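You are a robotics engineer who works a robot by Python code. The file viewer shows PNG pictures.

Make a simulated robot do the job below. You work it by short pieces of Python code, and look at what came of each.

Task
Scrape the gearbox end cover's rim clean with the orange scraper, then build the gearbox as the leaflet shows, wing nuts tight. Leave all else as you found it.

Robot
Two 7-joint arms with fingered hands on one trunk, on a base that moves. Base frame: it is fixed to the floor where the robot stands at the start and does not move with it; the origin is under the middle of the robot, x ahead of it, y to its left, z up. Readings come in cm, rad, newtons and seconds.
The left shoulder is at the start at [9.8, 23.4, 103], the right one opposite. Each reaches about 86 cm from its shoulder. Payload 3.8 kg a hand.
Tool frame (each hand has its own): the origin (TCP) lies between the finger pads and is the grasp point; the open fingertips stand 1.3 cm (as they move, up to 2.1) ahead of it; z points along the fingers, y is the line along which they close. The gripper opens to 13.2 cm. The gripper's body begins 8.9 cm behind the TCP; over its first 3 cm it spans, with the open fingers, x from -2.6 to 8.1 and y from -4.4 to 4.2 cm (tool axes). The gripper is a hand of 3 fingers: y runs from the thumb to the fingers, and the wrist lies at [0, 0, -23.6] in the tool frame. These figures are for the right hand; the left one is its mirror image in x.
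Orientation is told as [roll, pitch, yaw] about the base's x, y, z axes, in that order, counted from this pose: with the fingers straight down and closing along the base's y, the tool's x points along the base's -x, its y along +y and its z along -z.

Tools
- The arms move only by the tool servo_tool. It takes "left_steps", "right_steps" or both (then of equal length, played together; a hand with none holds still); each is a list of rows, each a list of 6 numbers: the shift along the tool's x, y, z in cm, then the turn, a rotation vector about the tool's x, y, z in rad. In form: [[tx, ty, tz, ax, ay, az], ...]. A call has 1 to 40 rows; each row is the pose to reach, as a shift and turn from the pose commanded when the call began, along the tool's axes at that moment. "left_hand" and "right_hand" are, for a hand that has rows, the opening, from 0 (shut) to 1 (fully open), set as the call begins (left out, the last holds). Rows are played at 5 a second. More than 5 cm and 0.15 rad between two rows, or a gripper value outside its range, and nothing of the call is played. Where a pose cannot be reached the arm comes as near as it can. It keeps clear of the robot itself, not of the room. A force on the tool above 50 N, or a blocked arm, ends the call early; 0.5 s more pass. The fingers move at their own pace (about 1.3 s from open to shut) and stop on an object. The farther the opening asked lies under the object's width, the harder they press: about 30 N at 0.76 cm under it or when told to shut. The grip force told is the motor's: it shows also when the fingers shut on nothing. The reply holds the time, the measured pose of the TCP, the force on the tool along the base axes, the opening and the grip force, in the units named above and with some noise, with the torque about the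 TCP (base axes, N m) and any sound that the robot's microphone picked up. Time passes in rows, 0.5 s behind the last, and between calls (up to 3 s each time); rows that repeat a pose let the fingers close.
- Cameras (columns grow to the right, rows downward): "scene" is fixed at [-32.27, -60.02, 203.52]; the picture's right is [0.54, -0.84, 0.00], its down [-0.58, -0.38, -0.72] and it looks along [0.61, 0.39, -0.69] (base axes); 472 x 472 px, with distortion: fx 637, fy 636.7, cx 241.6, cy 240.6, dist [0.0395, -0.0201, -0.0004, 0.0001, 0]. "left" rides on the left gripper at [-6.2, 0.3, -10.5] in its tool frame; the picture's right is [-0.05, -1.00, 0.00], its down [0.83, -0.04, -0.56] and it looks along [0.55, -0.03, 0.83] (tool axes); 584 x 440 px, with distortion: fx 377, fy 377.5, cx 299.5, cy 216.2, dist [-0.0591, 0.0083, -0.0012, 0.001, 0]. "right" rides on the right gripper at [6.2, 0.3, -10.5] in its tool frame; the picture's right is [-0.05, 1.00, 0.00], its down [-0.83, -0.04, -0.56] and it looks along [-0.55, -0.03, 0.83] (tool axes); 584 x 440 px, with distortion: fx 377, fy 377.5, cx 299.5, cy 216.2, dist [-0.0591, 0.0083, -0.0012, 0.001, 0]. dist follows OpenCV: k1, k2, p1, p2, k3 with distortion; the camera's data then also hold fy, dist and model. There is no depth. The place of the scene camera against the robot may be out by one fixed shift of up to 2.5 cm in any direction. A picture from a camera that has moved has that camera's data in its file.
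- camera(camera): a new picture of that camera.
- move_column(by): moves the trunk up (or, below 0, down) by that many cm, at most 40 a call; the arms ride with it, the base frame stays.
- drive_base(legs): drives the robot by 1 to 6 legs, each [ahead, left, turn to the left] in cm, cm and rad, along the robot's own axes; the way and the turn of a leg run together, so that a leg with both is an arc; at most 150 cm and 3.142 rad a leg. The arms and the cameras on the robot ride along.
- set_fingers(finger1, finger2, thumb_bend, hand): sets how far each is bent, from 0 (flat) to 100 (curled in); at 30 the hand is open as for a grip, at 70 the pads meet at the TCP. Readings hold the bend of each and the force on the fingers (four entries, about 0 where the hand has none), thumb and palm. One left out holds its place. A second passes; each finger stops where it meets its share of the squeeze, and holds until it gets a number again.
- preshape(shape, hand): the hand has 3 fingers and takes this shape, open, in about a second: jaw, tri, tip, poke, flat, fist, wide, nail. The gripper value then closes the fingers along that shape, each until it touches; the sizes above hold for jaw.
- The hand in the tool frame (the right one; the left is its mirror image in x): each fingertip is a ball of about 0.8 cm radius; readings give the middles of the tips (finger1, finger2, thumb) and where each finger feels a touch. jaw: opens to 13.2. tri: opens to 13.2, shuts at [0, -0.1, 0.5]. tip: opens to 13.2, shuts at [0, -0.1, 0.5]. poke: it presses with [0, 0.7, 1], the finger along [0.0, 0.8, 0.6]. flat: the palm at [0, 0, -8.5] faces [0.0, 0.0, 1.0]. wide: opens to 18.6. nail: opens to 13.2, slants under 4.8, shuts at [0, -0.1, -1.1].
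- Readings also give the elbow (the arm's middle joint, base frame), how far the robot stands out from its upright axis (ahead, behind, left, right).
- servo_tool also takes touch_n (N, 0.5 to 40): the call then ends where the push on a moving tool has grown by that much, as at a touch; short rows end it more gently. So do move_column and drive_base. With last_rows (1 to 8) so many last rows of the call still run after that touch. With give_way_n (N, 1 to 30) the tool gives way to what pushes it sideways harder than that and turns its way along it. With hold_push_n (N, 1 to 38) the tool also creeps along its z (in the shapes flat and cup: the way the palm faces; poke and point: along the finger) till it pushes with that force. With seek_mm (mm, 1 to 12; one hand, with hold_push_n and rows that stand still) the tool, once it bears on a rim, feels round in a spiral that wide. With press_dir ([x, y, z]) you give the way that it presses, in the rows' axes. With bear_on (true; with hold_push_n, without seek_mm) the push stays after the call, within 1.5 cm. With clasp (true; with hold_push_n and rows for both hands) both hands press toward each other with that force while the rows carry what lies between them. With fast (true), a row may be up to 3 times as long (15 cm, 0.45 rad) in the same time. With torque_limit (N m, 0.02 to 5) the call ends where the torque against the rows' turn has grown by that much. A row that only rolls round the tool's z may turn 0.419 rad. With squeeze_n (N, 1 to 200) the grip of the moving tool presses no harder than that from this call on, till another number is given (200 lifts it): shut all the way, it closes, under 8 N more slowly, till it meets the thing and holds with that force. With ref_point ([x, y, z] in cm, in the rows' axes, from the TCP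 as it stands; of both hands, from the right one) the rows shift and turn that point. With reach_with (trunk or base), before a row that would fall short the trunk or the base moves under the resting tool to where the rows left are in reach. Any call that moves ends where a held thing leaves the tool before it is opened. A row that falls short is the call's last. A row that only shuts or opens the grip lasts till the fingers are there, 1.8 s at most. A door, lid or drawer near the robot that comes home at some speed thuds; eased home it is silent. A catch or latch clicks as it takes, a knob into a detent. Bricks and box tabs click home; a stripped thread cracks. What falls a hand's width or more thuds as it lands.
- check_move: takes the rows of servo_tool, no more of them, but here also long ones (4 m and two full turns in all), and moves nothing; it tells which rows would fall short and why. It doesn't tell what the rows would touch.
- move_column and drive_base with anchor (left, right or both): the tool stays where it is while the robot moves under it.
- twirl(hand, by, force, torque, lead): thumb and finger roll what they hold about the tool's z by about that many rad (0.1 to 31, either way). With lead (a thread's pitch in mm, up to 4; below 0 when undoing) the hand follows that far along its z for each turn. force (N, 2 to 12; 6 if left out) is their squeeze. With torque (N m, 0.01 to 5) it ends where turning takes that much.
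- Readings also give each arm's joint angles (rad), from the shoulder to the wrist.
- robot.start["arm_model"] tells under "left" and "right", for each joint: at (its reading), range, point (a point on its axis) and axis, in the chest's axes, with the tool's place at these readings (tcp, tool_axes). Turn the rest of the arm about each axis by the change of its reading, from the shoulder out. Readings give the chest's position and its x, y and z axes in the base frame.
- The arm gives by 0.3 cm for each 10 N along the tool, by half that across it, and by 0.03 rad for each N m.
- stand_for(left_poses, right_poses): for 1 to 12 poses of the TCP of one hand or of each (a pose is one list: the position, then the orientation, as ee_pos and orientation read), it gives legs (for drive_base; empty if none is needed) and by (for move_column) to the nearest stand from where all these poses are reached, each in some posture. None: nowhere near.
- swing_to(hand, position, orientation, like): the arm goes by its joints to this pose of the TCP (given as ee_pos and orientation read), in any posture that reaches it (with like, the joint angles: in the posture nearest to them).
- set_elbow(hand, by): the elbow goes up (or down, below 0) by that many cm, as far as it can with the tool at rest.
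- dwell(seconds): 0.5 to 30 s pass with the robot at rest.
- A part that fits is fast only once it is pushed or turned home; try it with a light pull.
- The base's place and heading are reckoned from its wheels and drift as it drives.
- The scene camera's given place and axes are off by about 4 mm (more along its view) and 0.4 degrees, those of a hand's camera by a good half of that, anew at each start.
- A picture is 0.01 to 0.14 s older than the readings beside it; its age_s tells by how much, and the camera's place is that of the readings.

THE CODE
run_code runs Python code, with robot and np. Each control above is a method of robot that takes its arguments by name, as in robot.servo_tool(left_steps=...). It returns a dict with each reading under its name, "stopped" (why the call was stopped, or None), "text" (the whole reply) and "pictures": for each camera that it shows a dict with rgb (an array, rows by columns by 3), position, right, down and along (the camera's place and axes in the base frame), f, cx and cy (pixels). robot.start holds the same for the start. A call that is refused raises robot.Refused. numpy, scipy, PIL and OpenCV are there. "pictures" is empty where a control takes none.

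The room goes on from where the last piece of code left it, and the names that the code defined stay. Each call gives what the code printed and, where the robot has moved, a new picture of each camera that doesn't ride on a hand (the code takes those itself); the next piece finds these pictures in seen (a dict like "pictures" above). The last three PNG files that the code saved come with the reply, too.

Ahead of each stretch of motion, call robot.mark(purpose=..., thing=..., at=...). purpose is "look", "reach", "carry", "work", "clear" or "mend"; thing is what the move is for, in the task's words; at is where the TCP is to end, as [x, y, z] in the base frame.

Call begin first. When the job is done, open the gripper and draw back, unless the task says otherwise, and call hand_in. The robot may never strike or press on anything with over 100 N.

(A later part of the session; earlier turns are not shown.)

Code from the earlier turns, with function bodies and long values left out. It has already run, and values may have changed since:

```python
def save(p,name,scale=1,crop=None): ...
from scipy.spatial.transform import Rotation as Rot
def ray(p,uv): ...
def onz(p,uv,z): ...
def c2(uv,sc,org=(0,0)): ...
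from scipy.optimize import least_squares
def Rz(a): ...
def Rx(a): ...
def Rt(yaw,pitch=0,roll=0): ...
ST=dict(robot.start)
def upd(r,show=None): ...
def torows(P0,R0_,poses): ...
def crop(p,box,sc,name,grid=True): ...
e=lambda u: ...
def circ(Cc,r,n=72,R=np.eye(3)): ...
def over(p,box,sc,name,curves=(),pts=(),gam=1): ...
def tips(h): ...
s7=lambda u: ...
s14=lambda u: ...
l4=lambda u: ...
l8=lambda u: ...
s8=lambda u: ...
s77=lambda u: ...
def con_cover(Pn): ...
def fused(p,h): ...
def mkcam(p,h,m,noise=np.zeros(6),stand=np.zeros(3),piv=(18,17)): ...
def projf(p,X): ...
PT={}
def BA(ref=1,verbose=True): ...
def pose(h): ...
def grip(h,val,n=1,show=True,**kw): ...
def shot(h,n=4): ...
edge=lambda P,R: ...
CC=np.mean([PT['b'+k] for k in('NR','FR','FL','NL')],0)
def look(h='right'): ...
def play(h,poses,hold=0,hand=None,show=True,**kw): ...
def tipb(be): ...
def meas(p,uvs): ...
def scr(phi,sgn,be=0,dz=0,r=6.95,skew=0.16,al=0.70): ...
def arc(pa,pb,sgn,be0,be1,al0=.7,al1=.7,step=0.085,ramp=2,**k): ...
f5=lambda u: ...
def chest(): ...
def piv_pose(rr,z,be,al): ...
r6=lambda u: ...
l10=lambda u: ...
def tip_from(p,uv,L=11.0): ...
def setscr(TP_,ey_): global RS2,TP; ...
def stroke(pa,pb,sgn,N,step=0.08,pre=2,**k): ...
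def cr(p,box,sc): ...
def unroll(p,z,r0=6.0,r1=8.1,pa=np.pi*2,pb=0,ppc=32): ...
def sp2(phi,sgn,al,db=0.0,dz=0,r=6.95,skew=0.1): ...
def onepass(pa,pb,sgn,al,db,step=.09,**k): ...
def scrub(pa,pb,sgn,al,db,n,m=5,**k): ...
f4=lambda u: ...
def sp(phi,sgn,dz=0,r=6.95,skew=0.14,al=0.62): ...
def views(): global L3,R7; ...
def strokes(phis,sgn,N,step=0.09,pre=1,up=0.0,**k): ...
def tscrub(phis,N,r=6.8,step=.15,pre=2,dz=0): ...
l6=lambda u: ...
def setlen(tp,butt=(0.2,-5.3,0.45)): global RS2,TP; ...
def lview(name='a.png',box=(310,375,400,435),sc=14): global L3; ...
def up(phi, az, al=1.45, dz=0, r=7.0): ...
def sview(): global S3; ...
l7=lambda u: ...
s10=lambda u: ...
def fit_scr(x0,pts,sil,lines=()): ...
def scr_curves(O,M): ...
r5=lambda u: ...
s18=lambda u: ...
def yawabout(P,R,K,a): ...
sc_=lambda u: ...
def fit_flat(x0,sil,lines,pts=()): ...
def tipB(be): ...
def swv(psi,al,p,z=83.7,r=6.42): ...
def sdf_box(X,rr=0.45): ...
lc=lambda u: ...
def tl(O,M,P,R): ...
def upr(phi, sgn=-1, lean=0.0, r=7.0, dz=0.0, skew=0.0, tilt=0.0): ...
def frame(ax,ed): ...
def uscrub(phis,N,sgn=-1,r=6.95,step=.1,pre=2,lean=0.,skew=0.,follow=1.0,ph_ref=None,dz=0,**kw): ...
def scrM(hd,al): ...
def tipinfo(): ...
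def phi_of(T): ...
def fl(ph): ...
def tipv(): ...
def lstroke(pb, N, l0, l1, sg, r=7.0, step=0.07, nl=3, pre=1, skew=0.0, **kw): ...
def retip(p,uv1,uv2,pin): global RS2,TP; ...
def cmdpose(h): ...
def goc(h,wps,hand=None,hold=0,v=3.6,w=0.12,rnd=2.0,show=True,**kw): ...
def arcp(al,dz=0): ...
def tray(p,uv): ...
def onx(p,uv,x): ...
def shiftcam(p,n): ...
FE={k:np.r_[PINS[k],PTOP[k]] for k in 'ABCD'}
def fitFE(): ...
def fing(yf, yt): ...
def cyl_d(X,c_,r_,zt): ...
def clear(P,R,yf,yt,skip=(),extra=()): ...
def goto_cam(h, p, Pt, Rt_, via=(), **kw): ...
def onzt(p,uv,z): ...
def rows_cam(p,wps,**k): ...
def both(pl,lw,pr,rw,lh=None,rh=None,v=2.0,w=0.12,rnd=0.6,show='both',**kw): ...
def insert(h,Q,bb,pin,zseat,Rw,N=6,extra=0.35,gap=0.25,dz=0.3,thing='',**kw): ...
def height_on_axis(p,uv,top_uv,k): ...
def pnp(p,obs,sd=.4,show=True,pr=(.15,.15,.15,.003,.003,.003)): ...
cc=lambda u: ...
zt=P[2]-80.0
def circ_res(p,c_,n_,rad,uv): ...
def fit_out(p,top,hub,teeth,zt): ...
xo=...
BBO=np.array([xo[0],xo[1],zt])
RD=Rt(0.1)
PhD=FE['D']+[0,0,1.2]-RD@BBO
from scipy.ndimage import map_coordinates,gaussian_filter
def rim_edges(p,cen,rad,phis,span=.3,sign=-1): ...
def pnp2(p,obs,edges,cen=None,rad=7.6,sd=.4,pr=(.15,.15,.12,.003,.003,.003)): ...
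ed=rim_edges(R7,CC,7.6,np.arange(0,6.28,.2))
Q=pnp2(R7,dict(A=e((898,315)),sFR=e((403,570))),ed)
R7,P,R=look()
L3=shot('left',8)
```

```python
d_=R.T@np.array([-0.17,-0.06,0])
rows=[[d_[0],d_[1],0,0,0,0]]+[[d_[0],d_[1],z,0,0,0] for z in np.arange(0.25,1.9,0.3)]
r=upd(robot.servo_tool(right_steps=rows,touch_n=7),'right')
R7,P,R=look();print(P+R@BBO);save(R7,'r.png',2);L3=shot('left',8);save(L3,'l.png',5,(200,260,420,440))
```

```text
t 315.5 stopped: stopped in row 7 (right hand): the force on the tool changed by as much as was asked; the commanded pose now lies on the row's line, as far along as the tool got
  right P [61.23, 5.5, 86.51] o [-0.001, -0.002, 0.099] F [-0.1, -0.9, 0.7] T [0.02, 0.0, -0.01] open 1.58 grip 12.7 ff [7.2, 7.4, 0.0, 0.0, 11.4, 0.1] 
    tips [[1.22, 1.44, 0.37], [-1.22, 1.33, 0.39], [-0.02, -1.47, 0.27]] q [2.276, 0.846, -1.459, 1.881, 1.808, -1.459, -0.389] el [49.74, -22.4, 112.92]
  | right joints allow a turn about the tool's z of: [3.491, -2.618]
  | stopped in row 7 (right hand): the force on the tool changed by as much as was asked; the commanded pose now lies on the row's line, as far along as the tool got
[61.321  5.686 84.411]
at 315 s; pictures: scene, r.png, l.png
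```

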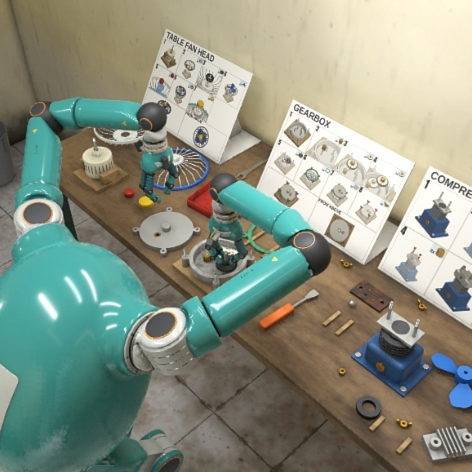

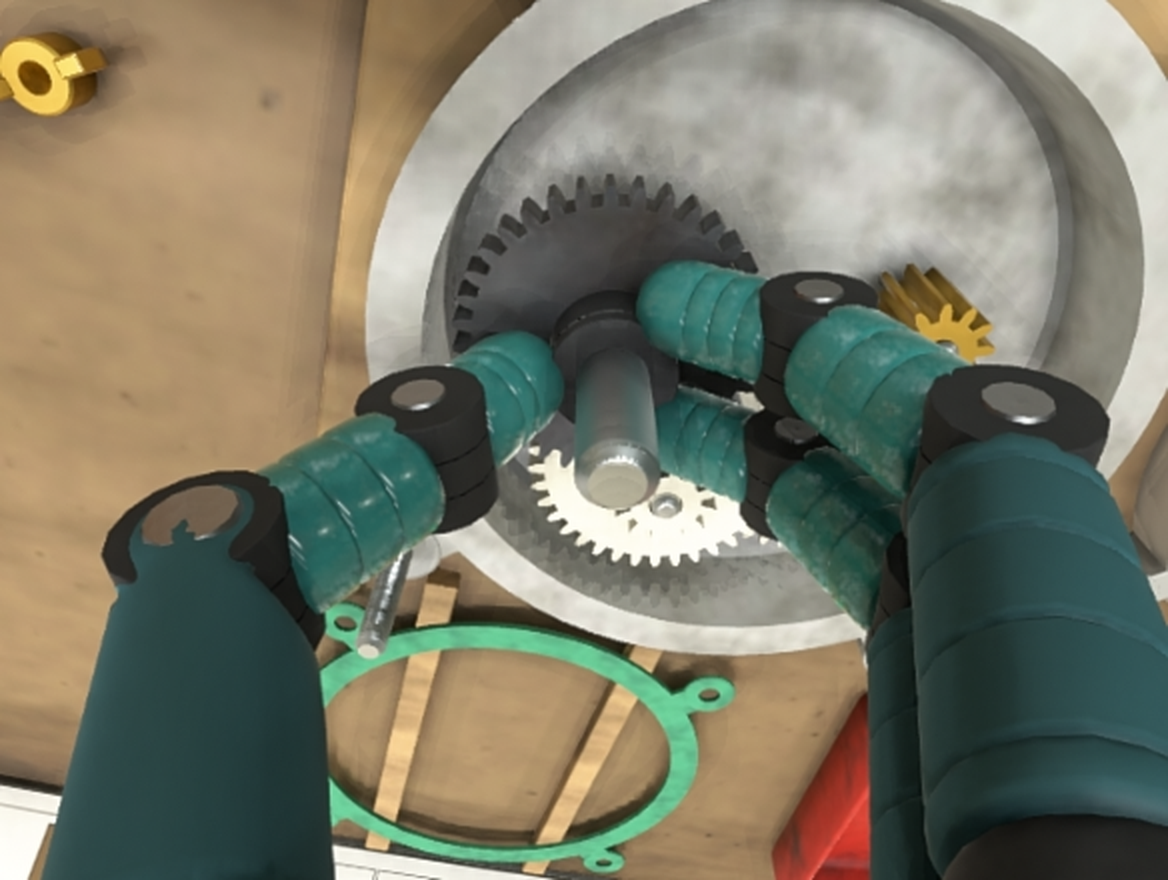

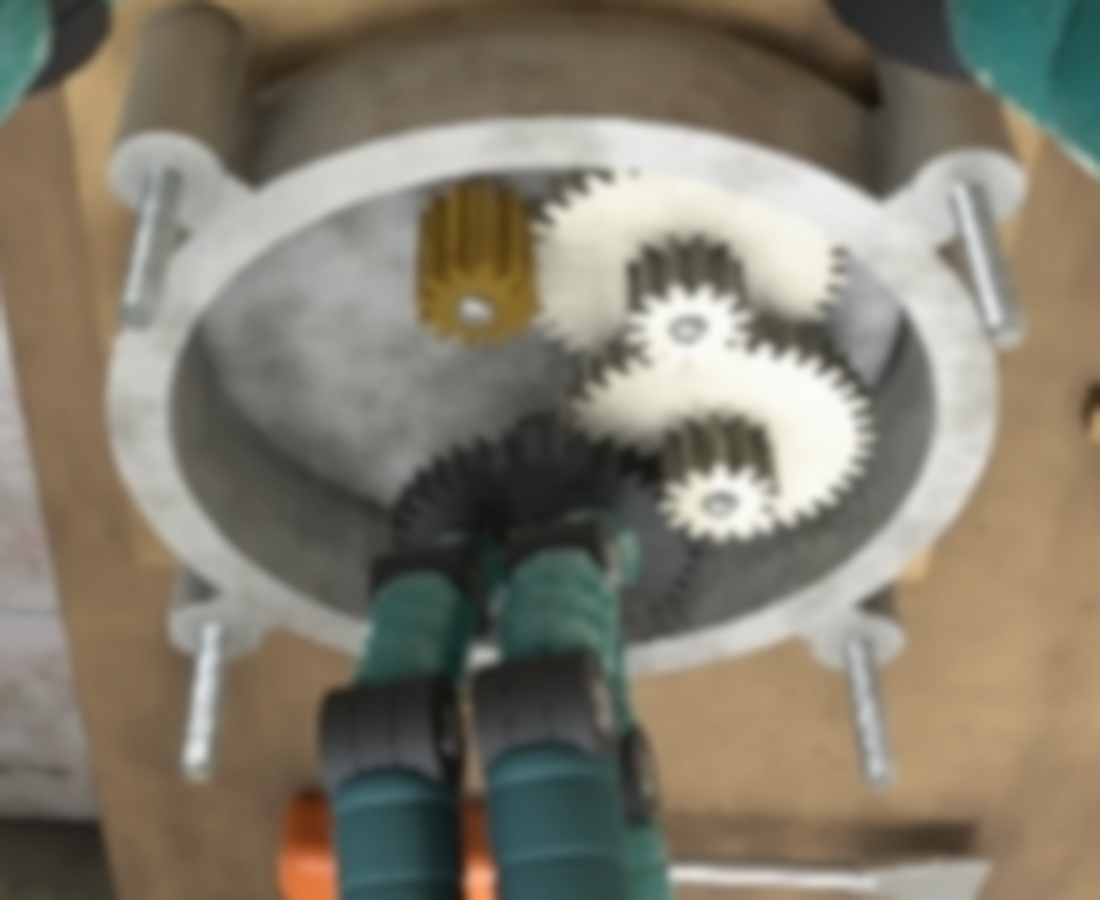

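```python
GK=np.mean([PT[k] for k in('gFL','gFR','gNL','gNR')],0);GANG=-0.2466;print(GK)
RGk=Rt(GANG)
robot.mark(purpose='clear',thing='output gear',at=(P+[0,0,5]).tolist())
r=upd(robot.servo_tool(right_steps=[[0,0,-0.05,0,0,0],[0,0,-0.3,0,0,0],[0,0,-1.6,0,0,0],[0,0,-3.4,0,0,0],[0,0,-4.8,0,0,0]],right_hand=0.27))
R7,P,R=look();RD1=R7;over(R7,(180,30,420,270),4,'a.png',[circ(np.r_[FE['D'][:2],84.9],2.85),circ(np.r_[FE['D'][:2],88.85],.38)])
robot.mark(purpose='reach',thing='green gasket',at=(GK+[0,0,0.2]).tolist())
r=goto_cam('right',R7,GK+[0,0,4.5],RGk,via=[(np.array([74,3.5,91.5]),Rt(-0.15))],v=3.4,rnd=2.0,hand=1.0,show=False)
r=upd(robot.preshape(shape='wide',hand='right'),'right')
R7,P,R=look();over(R7,(0,0,584,440),2,'r.png',[circ(GK,7.6),circ(GK,6.6)],pts=[PT[k] for k in('gFL','gFR','gNL','gNR')])
```

```text
[81.007  2.395 80.826]
t 320.9 stopped: None
  right P [80.79, 2.29, 85.27] o [-0.008, 0.0, -0.242] F [0.3, 0.1, -1.0] T [-0.02, 0.01, 0.02] open 18.57 grip 0.0 ff [0.0, 0.1, 0.1, 0.1, 0.1, 0.0] 
    tips [[1.22, 10.14, -1.19], [-1.2, 10.15, -1.17], [-0.04, -10.05, -1.44]] q [2.231, 0.459, -1.494, 0.78, 1.784, -1.569, -0.761] el [53.87, -11.06, 108.86]
at 321 s; pictures: scene, a.png, r.png
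```

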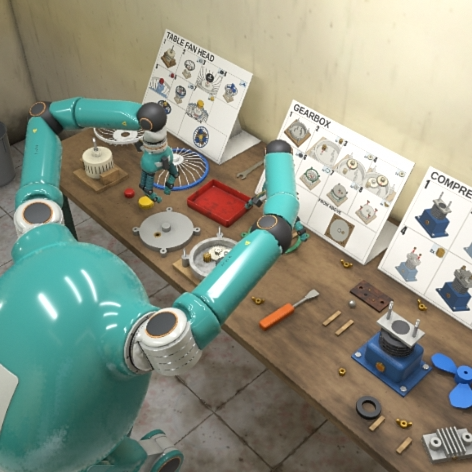

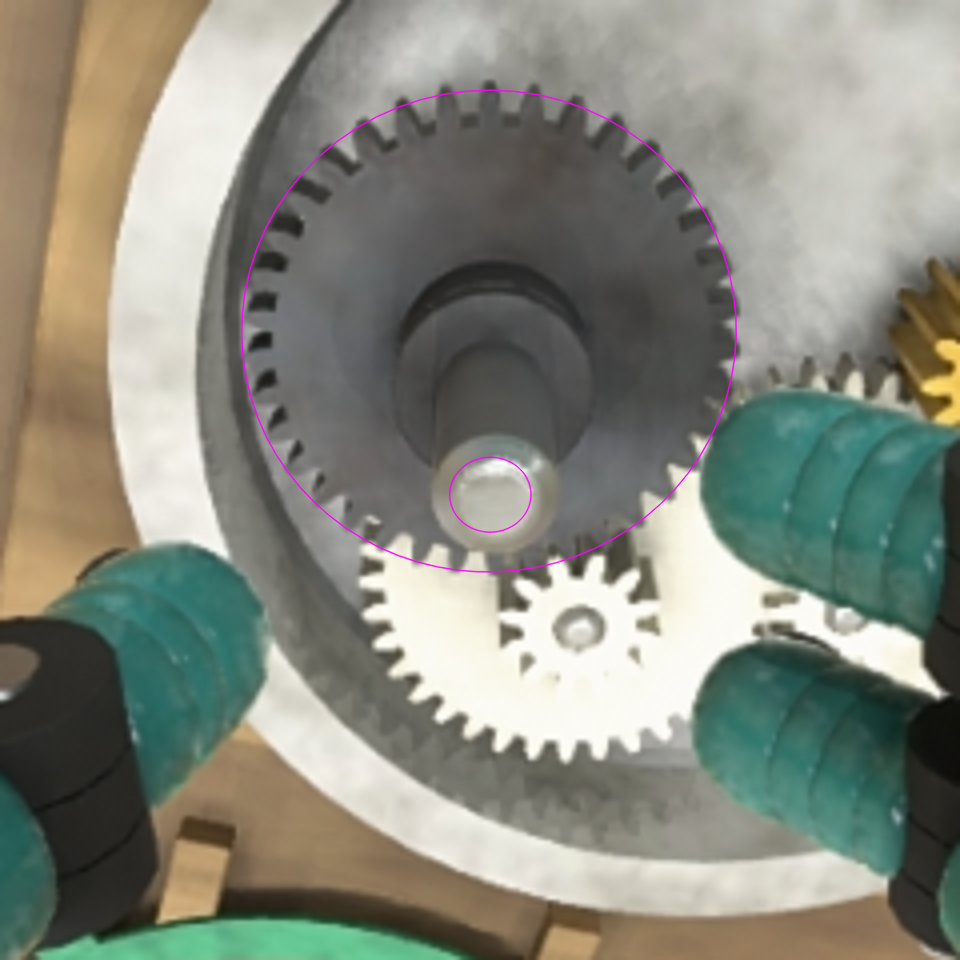

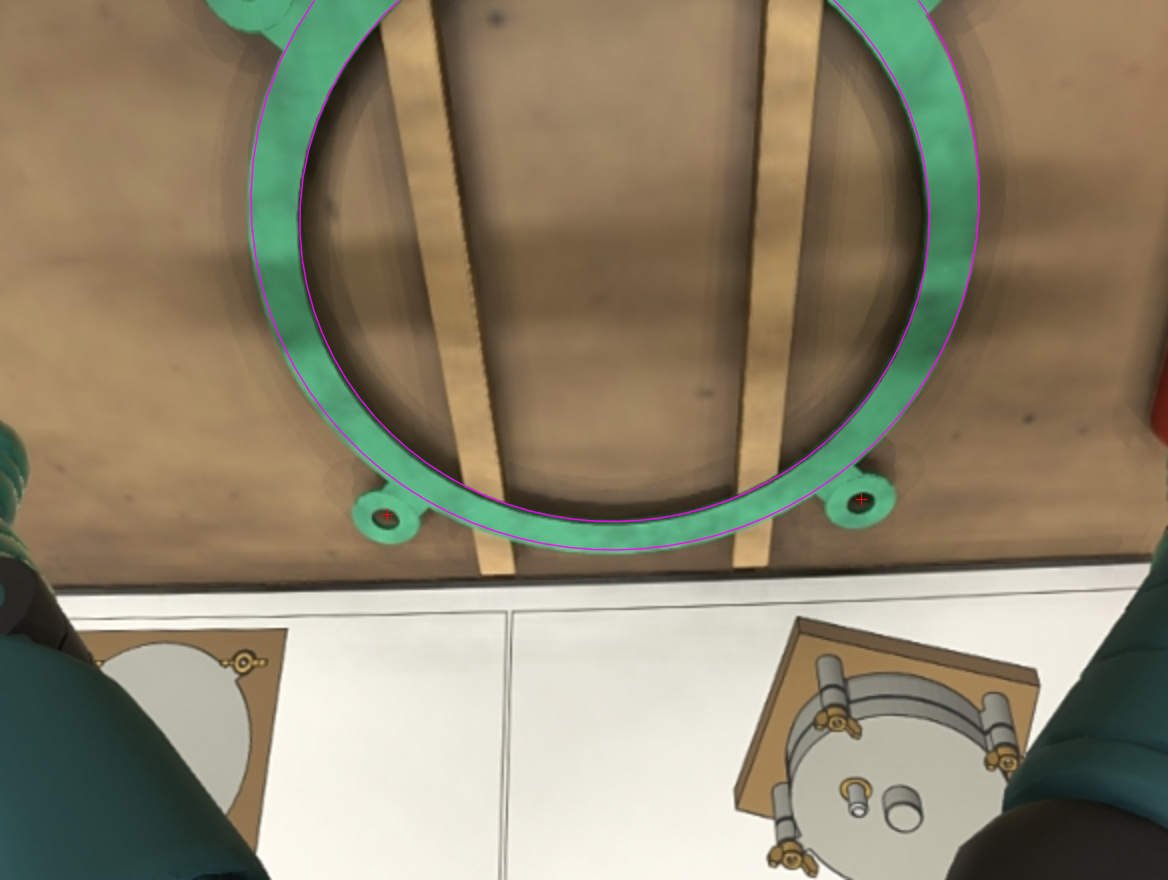

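```python
RK1=R7
g1=onz(R7,e((385,517)),GK[2])-PT['gFR'];g2=onz(R7,e((860,502)),GK[2])-PT['gFL'];print(g1,g2)
GKc=GK+(g1+g2)/2*0.7
Pt=np.r_[GKc[:2],81.4];P,R=R7['toolc'];lag=(GK+[0,0,4.5])-P
r=goto_cam('right',R7,Pt-0.5*lag,RGk,v=1.3,hand=0.87,touch_n=4)
R7,P,R=look();print(P-Pt,tips('right'));over(R7,(0,0,584,440),2,'r.png',[circ(GKc,7.6),circ(GKc,6.6)])
```

```text
[ 0.066 -0.085 -0.001] [ 0.082 -0.03   0.006]
t 323.0 stopped: None
  right P [80.96, 2.27, 81.34] o [0.004, 0.002, -0.245] F [0.5, -0.5, -0.5] T [-0.03, 0.0, 0.01] open 16.21 grip 0.1 ff [0.0, 0.0, 0.0, 0.0, 0.0, 0.1] 
    tips [[1.23, 8.93, -0.44], [-1.25, 8.87, -0.43], [0.02, -9.0, -0.49]] q [2.162, 0.449, -1.491, 0.792, 1.751, -1.506, -0.754] el [54.47, -11.43, 106.19]
  | right joints allow a turn about the tool's z of: [3.84, -2.269]
[-0.145  0.011 -0.105] [array([81.922, 11.315, 81.774]), array([84.313, 10.655, 81.758]), array([78.741, -6.372, 81.758])]
at 323 s; pictures: scene, r.png
```

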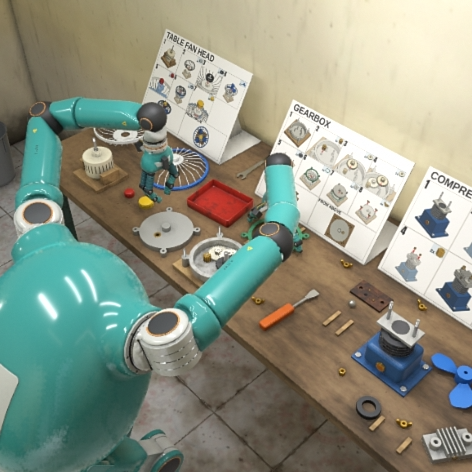

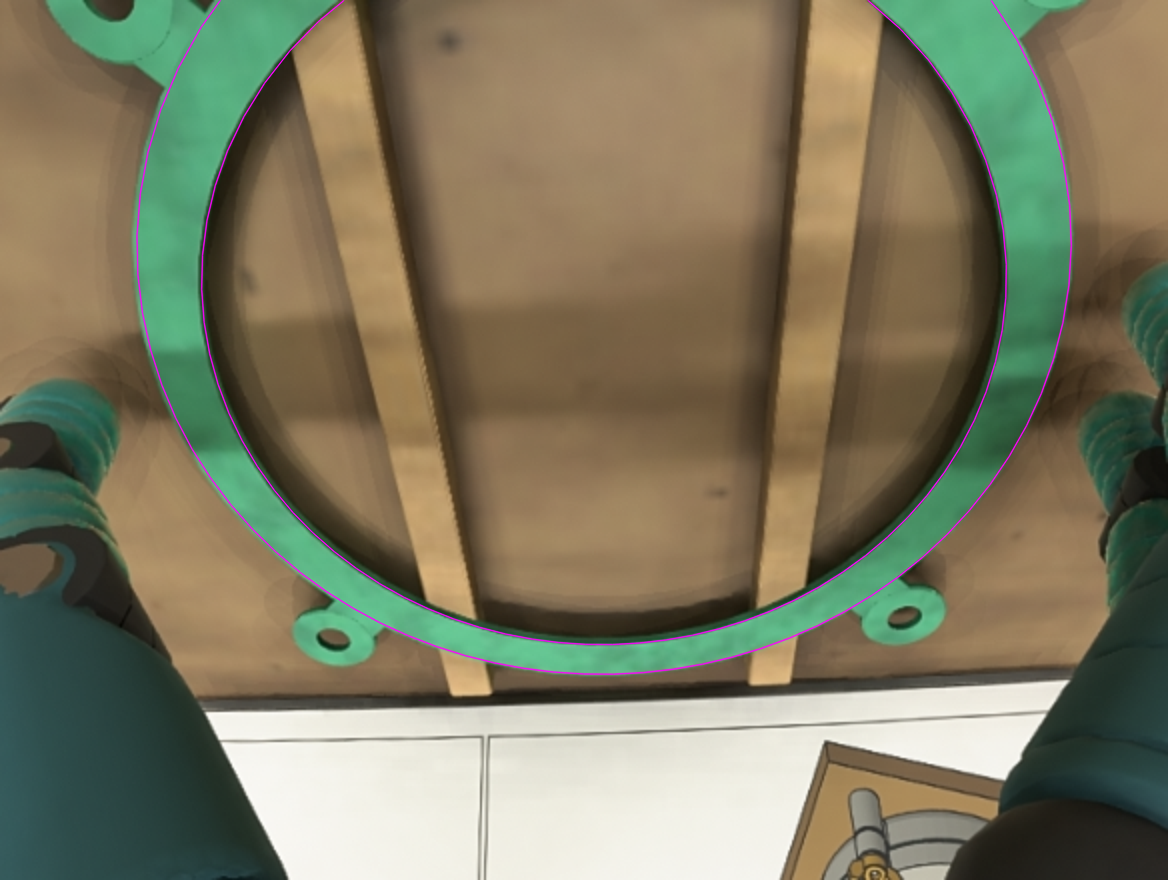

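```python
P,R=R7['toolc'];d_=R.T@(np.r_[GKc[:2],80.68]-P);d_[:2]*=0.6;print(d_)
r=upd(robot.servo_tool(right_steps=[list(d_*.6)+[0,0,0],list(d_)+[0,0,0]]))
r=grip('right',0.0,squeeze_n=9);print(ST['right_touch'],tips('right'))
R7,P,R=look();over(R7,(0,0,584,440),2,'r.png',[circ(GKc,7.6),circ(GKc,6.6)]);print(P)
```

```text
[-0.087  0.013  0.615]
t 324.9 stopped: None
  right P [81.02, 2.24, 80.66] o [0.004, 0.0, -0.245] F [-0.6, -0.9, 2.0] T [-0.04, 0.05, 0.07] open 14.96 grip 8.6 ff [1.4, 1.7, 0.0, 0.0, 3.1, 0.0] 
    tips [[1.2, 8.31, 0.04], [-1.13, 8.19, -0.03], [0.0, -8.36, -0.15]] q [2.159, 0.445, -1.52, 0.787, 1.77, -1.484, -0.761] el [54.56, -11.45, 106.36]
  | right joints allow a turn about the tool's z of: [3.84, -2.269]
[[1.05, 7.66, 0.14], [-1.01, 7.68, -0.07], [0.08, -7.89, 0.13]] [array([81.903, 10.593, 80.707]), array([84.135,  9.912, 80.776]), array([79.03 , -5.872, 80.84 ])]
[81.084  2.271 80.745]
at 325 s; pictures: scene, r.png
```

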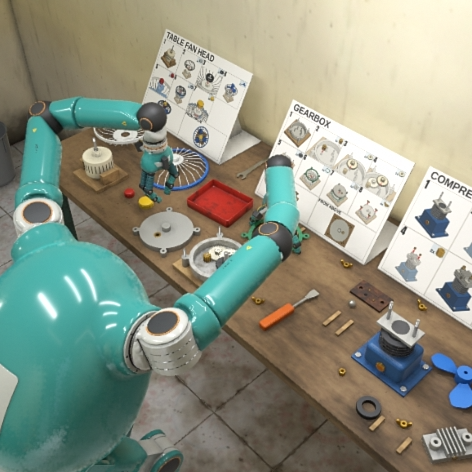

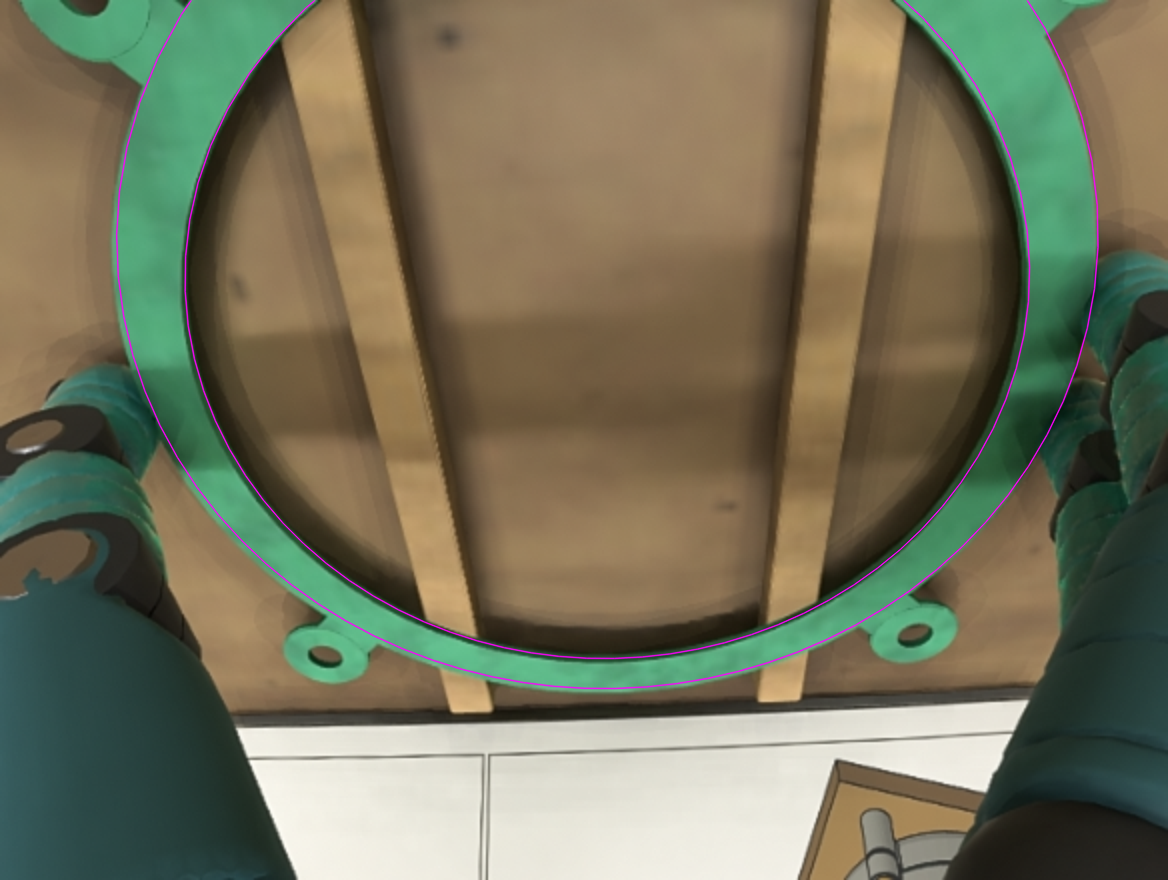

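```python
RK2=R7;P0k,R0k=R7['toolc']
robot.mark(purpose='carry',thing='green gasket',at=[CC[0],CC[1],85.0])
r=upd(robot.servo_tool(right_steps=[[0,0,-z,0,0,0] for z in(0.1,0.3,0.7,1.4,2.4,3.4,4.0)]),'right');print(ST['right_touch'])
R7,P,R=look();GT=R0k.T@(GKc-P0k);print(GT)
over(R7,(0,0,584,440),2,'r.png',[(circ(np.zeros(3),rad)+GT)@R.T+P for rad in(7.6,6.6)])
```

```text
t 326.7 stopped: None
  right P [80.9, 2.21, 84.69] o [0.004, 0.0, -0.245] F [0.6, -0.6, -0.6] T [-0.02, -0.02, 0.0] open 14.87 grip 9.3 ff [4.0, 3.7, 0.1, 0.0, 7.7, 0.1] 
    tips [[1.22, 8.14, 0.12], [-1.24, 8.17, 0.11], [0.04, -8.21, -0.01]] q [2.21, 0.463, -1.485, 0.785, 1.778, -1.552, -0.763] el [54.43, -11.35, 108.21]
  | right joints allow a turn about the tool's z of: [3.84, -2.269]
[[1.08, 7.54, -0.11], [-1.12, 7.47, -0.11], [0.1, -7.56, -0.21]]
[ 0.044  0.077 -0.082]
at 327 s; pictures: scene, r.png
```

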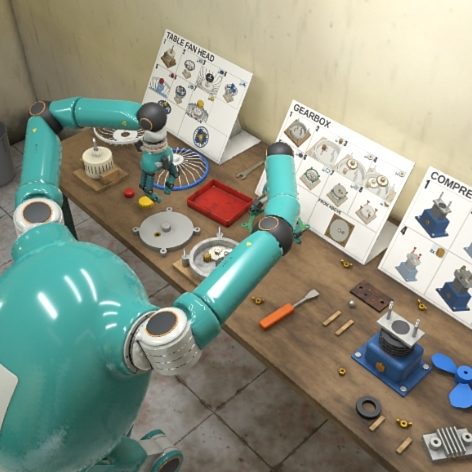

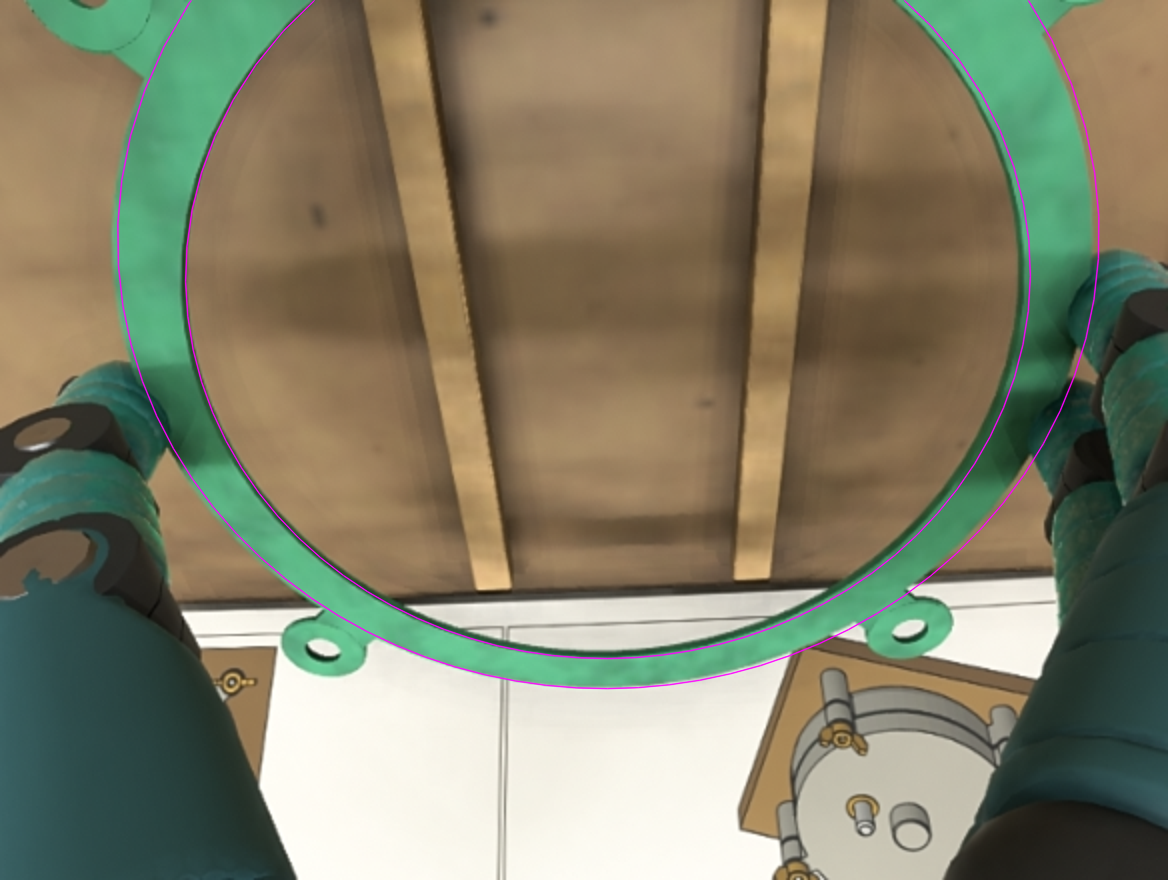

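```python
SC=np.mean([FE[k] for k in('sFL','sFR','sNL','sNR')],0);print(SC)
RGp=Rt(-0.2464);Pg=np.r_[SC[:2],88.3]-RGp@np.array([0.03,0.0,0])
r=goto_cam('right',R7,Pg,RGp,via=[(np.r_[P[:2]+[-1,0.3],90.6],RGp),(Pg+[0.5,-0.2,2.6],RGp)],v=2.6,rnd=0.8,hold=1)
print(ST['right_touch'])
R7,P,R=look();RK3=R7;L3=shot('left',10)
over(R7,(0,0,584,440),2,'r.png',pts=[FE[k] for k in('sFL','sFR','sNL','sNR','bFL','bFR','B','C')]);over(L3,(190,240,430,440),5,'l.png',pts=[FE[k] for k in('sFL','sFR','sNL','sNR','A','B')]);print(P-Pg)
```

```text
[61.947  8.721 87.53 ]
t 329.9 stopped: None
  right P [61.86, 8.79, 88.17] o [-0.005, 0.003, -0.25] F [0.8, -0.2, 0.0] T [0.02, 0.01, 0.03] open 14.89 grip 9.4 ff [4.1, 3.0, 0.0, 0.1, 7.1, 0.1] 
    tips [[1.22, 8.14, 0.12], [-1.24, 8.17, 0.11], [0.04, -8.21, -0.01]] q [2.33, 0.747, -1.459, 1.782, 1.859, -1.477, -0.031] el [51.27, -18.88, 113.94]
  | right joints allow a turn about the tool's z of: [3.491, -2.967]
[[1.09, 7.51, -0.13], [-1.11, 7.48, -0.22], [0.14, -7.46, -0.13]]
[-0.077  0.104 -0.122]
at 330 s; pictures: scene, r.png, l.png
```

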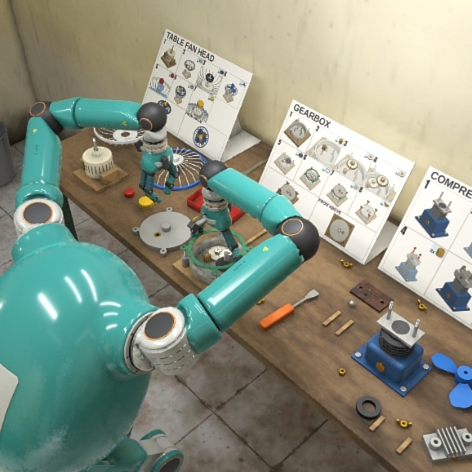

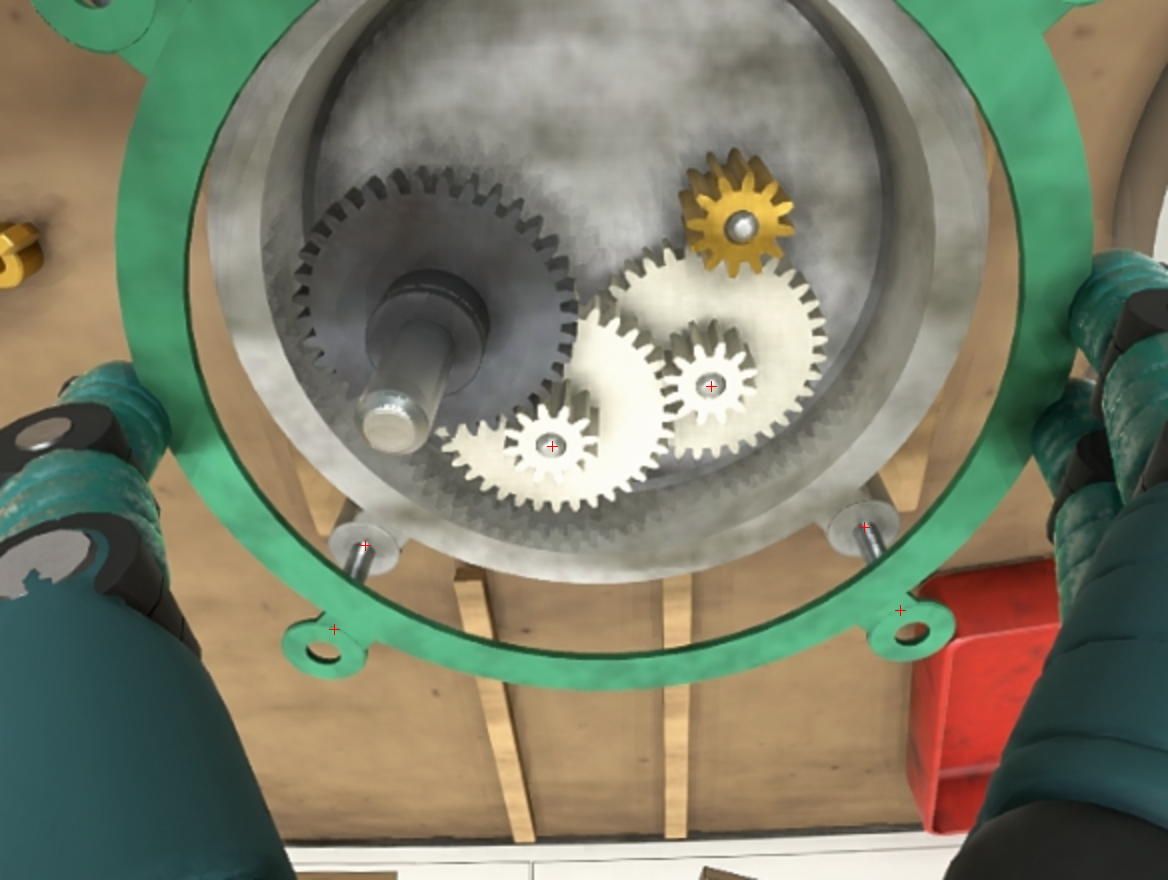

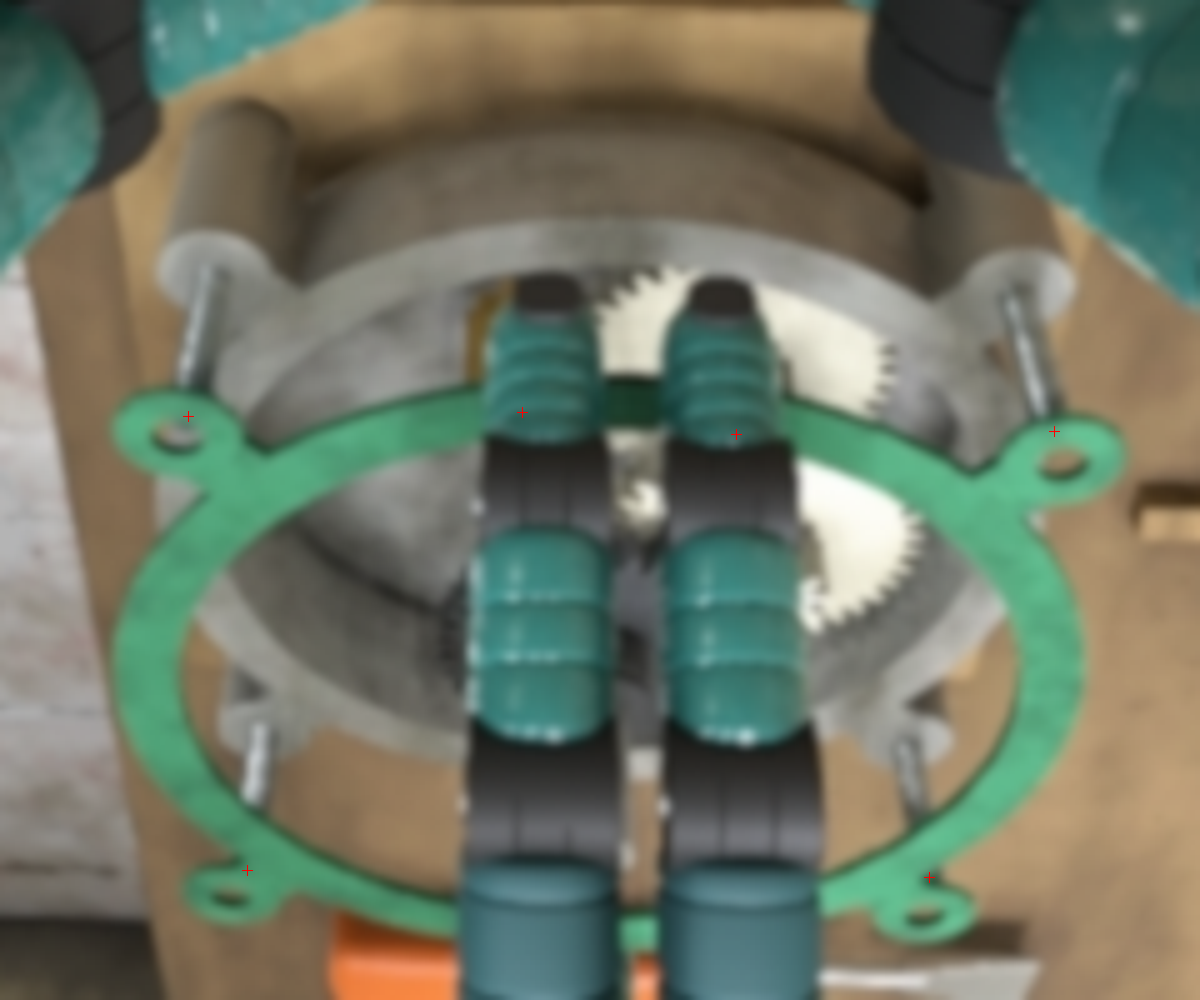

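```python
lc=lambda u:c2(u,5,(190,240))
QR=pnp(R7,dict(A=e((741,228)),B=e((711,385)),C=e((552,445)),bFR=e((365,547)),bFL=e((864,528))))
QL=pnp(L3,dict(bNL=lc((218,272)),bFL=lc((1012,288)),bNR=lc((264,724)),bFR=lc((905,738))))
HO={k:np.r_[(FE['s'+k]-SC)[:2],0] for k in('FL','FR','NL','NR')}
def green_edges(p,cen,Rm,rad,phis,span=.35):
    g=gaussian_filter(p['rgb'][...,1].astype(float)-p['rgb'][...,0],0.6);out=[]
    for ph in phis:
        rr=np.linspace(rad-span,rad+span,61);X=cen+np.outer(rr,Rm@[np.cos(ph),np.sin(ph),0]);uv=projf(p,X)
        if uv.min()<2 or uv[:,0].max()>581 or uv[:,1].max()>437: continue
        v=map_coordinates(g,uv.T[::-1],order=3)
        if v[0]<40 or v[-1]>8: continue
        i=np.argmax(v<(v[0]+v[-1])/2);out.append(uv[i])
    return out
P,R=QR['toolc'];ge=green_edges(QR,P+[0,0,.08],np.eye(3),7.6,np.arange(0,6.28,.1));print(len(ge))
ob_=[(QR,'FR',e((325,648)),.4),(QR,'FL',e((911,631)),.4)]+[(QL,k,lc(u),.6) for k,u in dict(NL=(180,434),FL=(1062,459),NR=(233,895),FR=(922,913)).items()]
def f(x):
    Rm=Rot.from_rotvec(x[3:6]).as_matrix();r_=[(projf(q,x[:3]+Rm@HO[k])-uv)/sd for q,k,uv,sd in ob_]
    for uv in ge:
        o,d_=ray(QR,uv);n_=Rm[:,2];X=o+d_*((x[:3]-o)@n_)/(d_@n_);r_.append([(np.linalg.norm(X-x[:3])-x[6])/.04])
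    return np.concatenate(r_+[[(x[6]-7.62)/.03]])
s=least_squares(f,np.r_[P,0,0,0,7.6],loss='soft_l1');x=s.x;print(x.round(3),s.fun.round(1));Rm=Rot.from_rotvec(x[3:6]).as_matrix()
for k in HO: print(k,x[:3]+Rm@HO[k]-FE['s'+k])
print('tool',P,'target',Pg)
```

```text
pnp [-0.025  0.035  0.032  0.     0.002 -0.002] res px [ 1.  -1.1 -0.5  0.8 -0.2  0.7  0.3 -0.3 -0.4 -0.2]
pnp [0.016 0.026 0.109 0.    0.002 0.001] res px [-0.3 -0.   0.3  0.1  0.3  0.3 -0.3 -0.3]
35
[61.889  8.882 88.188 -0.009 -0.001 -0.014  7.664] [ 0.2  3.3 -0.2  1.3 -0.  -0.4 -0.6  0.2 -0.8 -0.3  0.3 -0.7 -0.2  0.2 -0.   0.1  0.1  1.6  0.  -0.1 -0.2 -0.3  0.1 -0.1  0.  -0.1 -0.2 -0.2 -0.1
 -0.1 -0.1 -0.1 -0.4  0.1  0.4  0.1  0.1  0.2  0.   0.1  0.2  0.6  0.1 -0.4  0.4  0.2  0.   1.5]
FL [0.002 0.059 0.628]
FR [-0.159  0.101  0.733]
NL [0.044 0.22  0.594]
NR [-0.118  0.263  0.677]
tool [61.874  8.853 88.209] target [61.976  8.714 88.3  ]
at 330 s; pictures: none, as the robot has not moved
```

```python
C0=x[:3].copy();Z=Rz(0.013)@Rx(0.005)
def cor(dz,u=1): return (C0+Z@(P-C0)+[0.035,-0.125,-dz],Z@R)
pp=[cor(z) for z in(0.1,0.3,0.5,0.7,0.9,1.15,1.4)]
robot.mark(purpose='work',thing='green gasket',at=[P[0],P[1],85.05])
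r=upd(robot.servo_tool(right_steps=torows(P,R,pp),touch_n=3),'right')
R7,P,R=look();L3=shot('left',10);save(R7,'r.png',2);save(L3,'l.png',5,(190,240,430,440))
```

```text
t 331.7 stopped: None
  right P [61.97, 8.72, 86.96] o [0.003, -0.002, -0.241] F [1.2, 0.2, -0.3] T [0.03, 0.02, -0.02] open 14.89 grip 9.3 ff [4.0, 3.0, 0.0, 0.0, 7.0, 0.1] 
    tips [[1.13, 8.13, 0.12], [-1.24, 8.17, 0.11], [0.04, -8.21, -0.01]] q [2.307, 0.749, -1.468, 1.798, 1.827, -1.454, -0.033] el [51.23, -19.08, 113.3]
  | right joints allow a turn about the tool's z of: [3.491, -2.967]
at 332 s; pictures: scene, r.png, l.png
```

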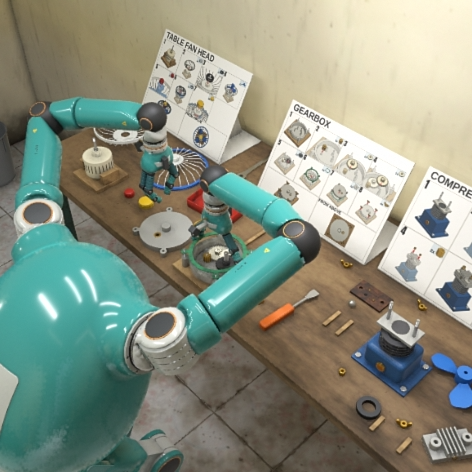

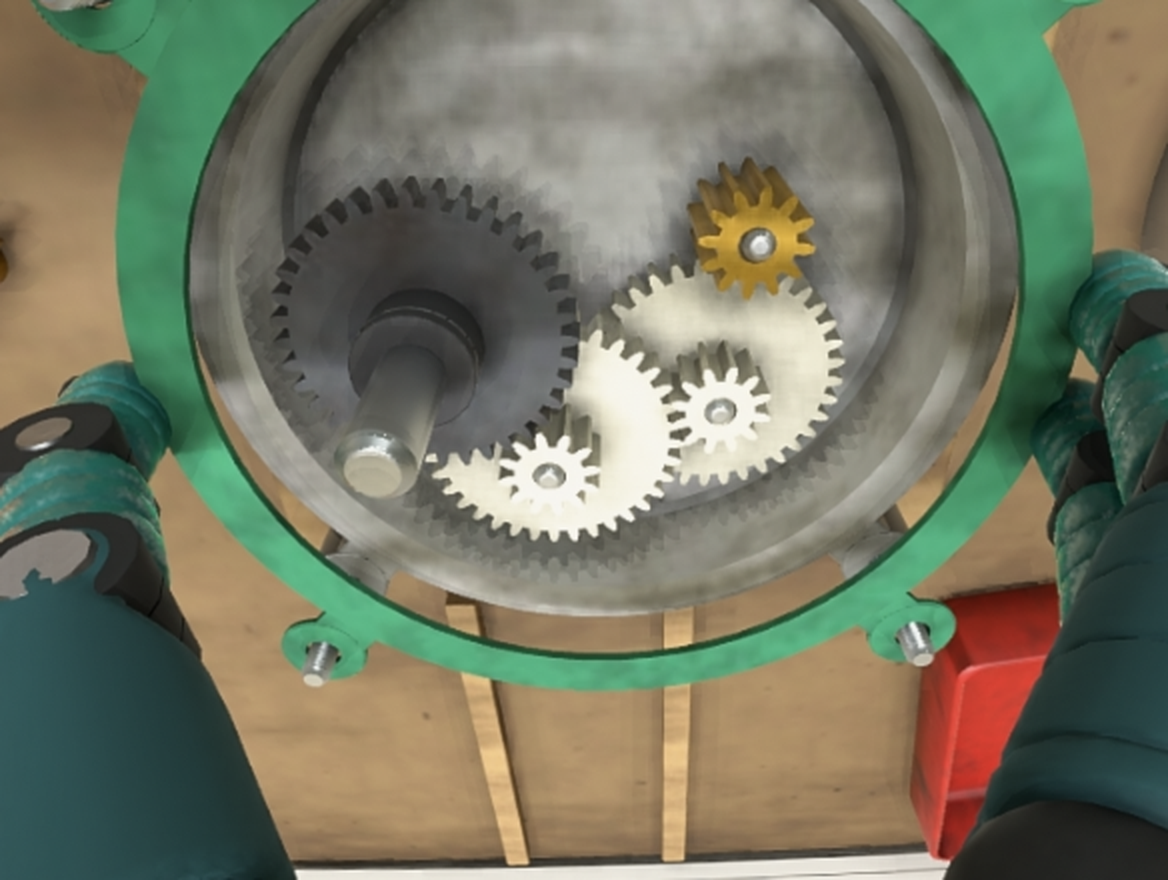

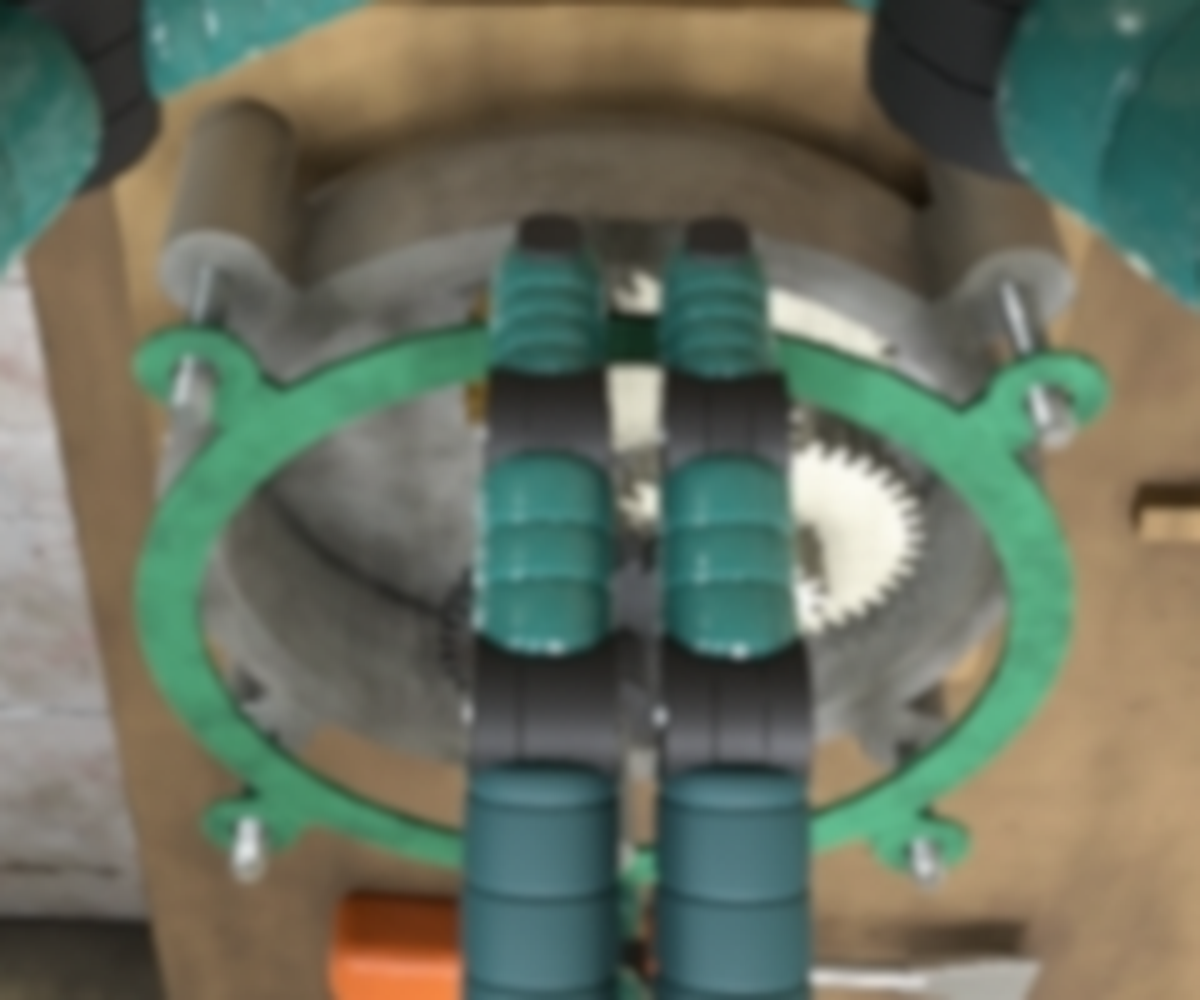

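```python
import inspect
print(pose('right'),pose('left'))
pl=shot('left',2); crop(pl,(190,240,430,440),4,'l.png')
pr=shot('right',2); save(pr,'r.png',2)
```

```text
(array([62.016,  8.693, 86.894]), array([[-0.971,  0.238,  0.003],
       [ 0.238,  0.971,  0.002],
       [-0.003,  0.003, -1.   ]])) (array([65.788, 29.171, 94.958]), array([[-0.27 , -0.963, -0.002],
       [-0.963,  0.27 , -0.008],
       [ 0.008,  0.   , -1.   ]]))
at 332 s; pictures: l.png, r.png
```

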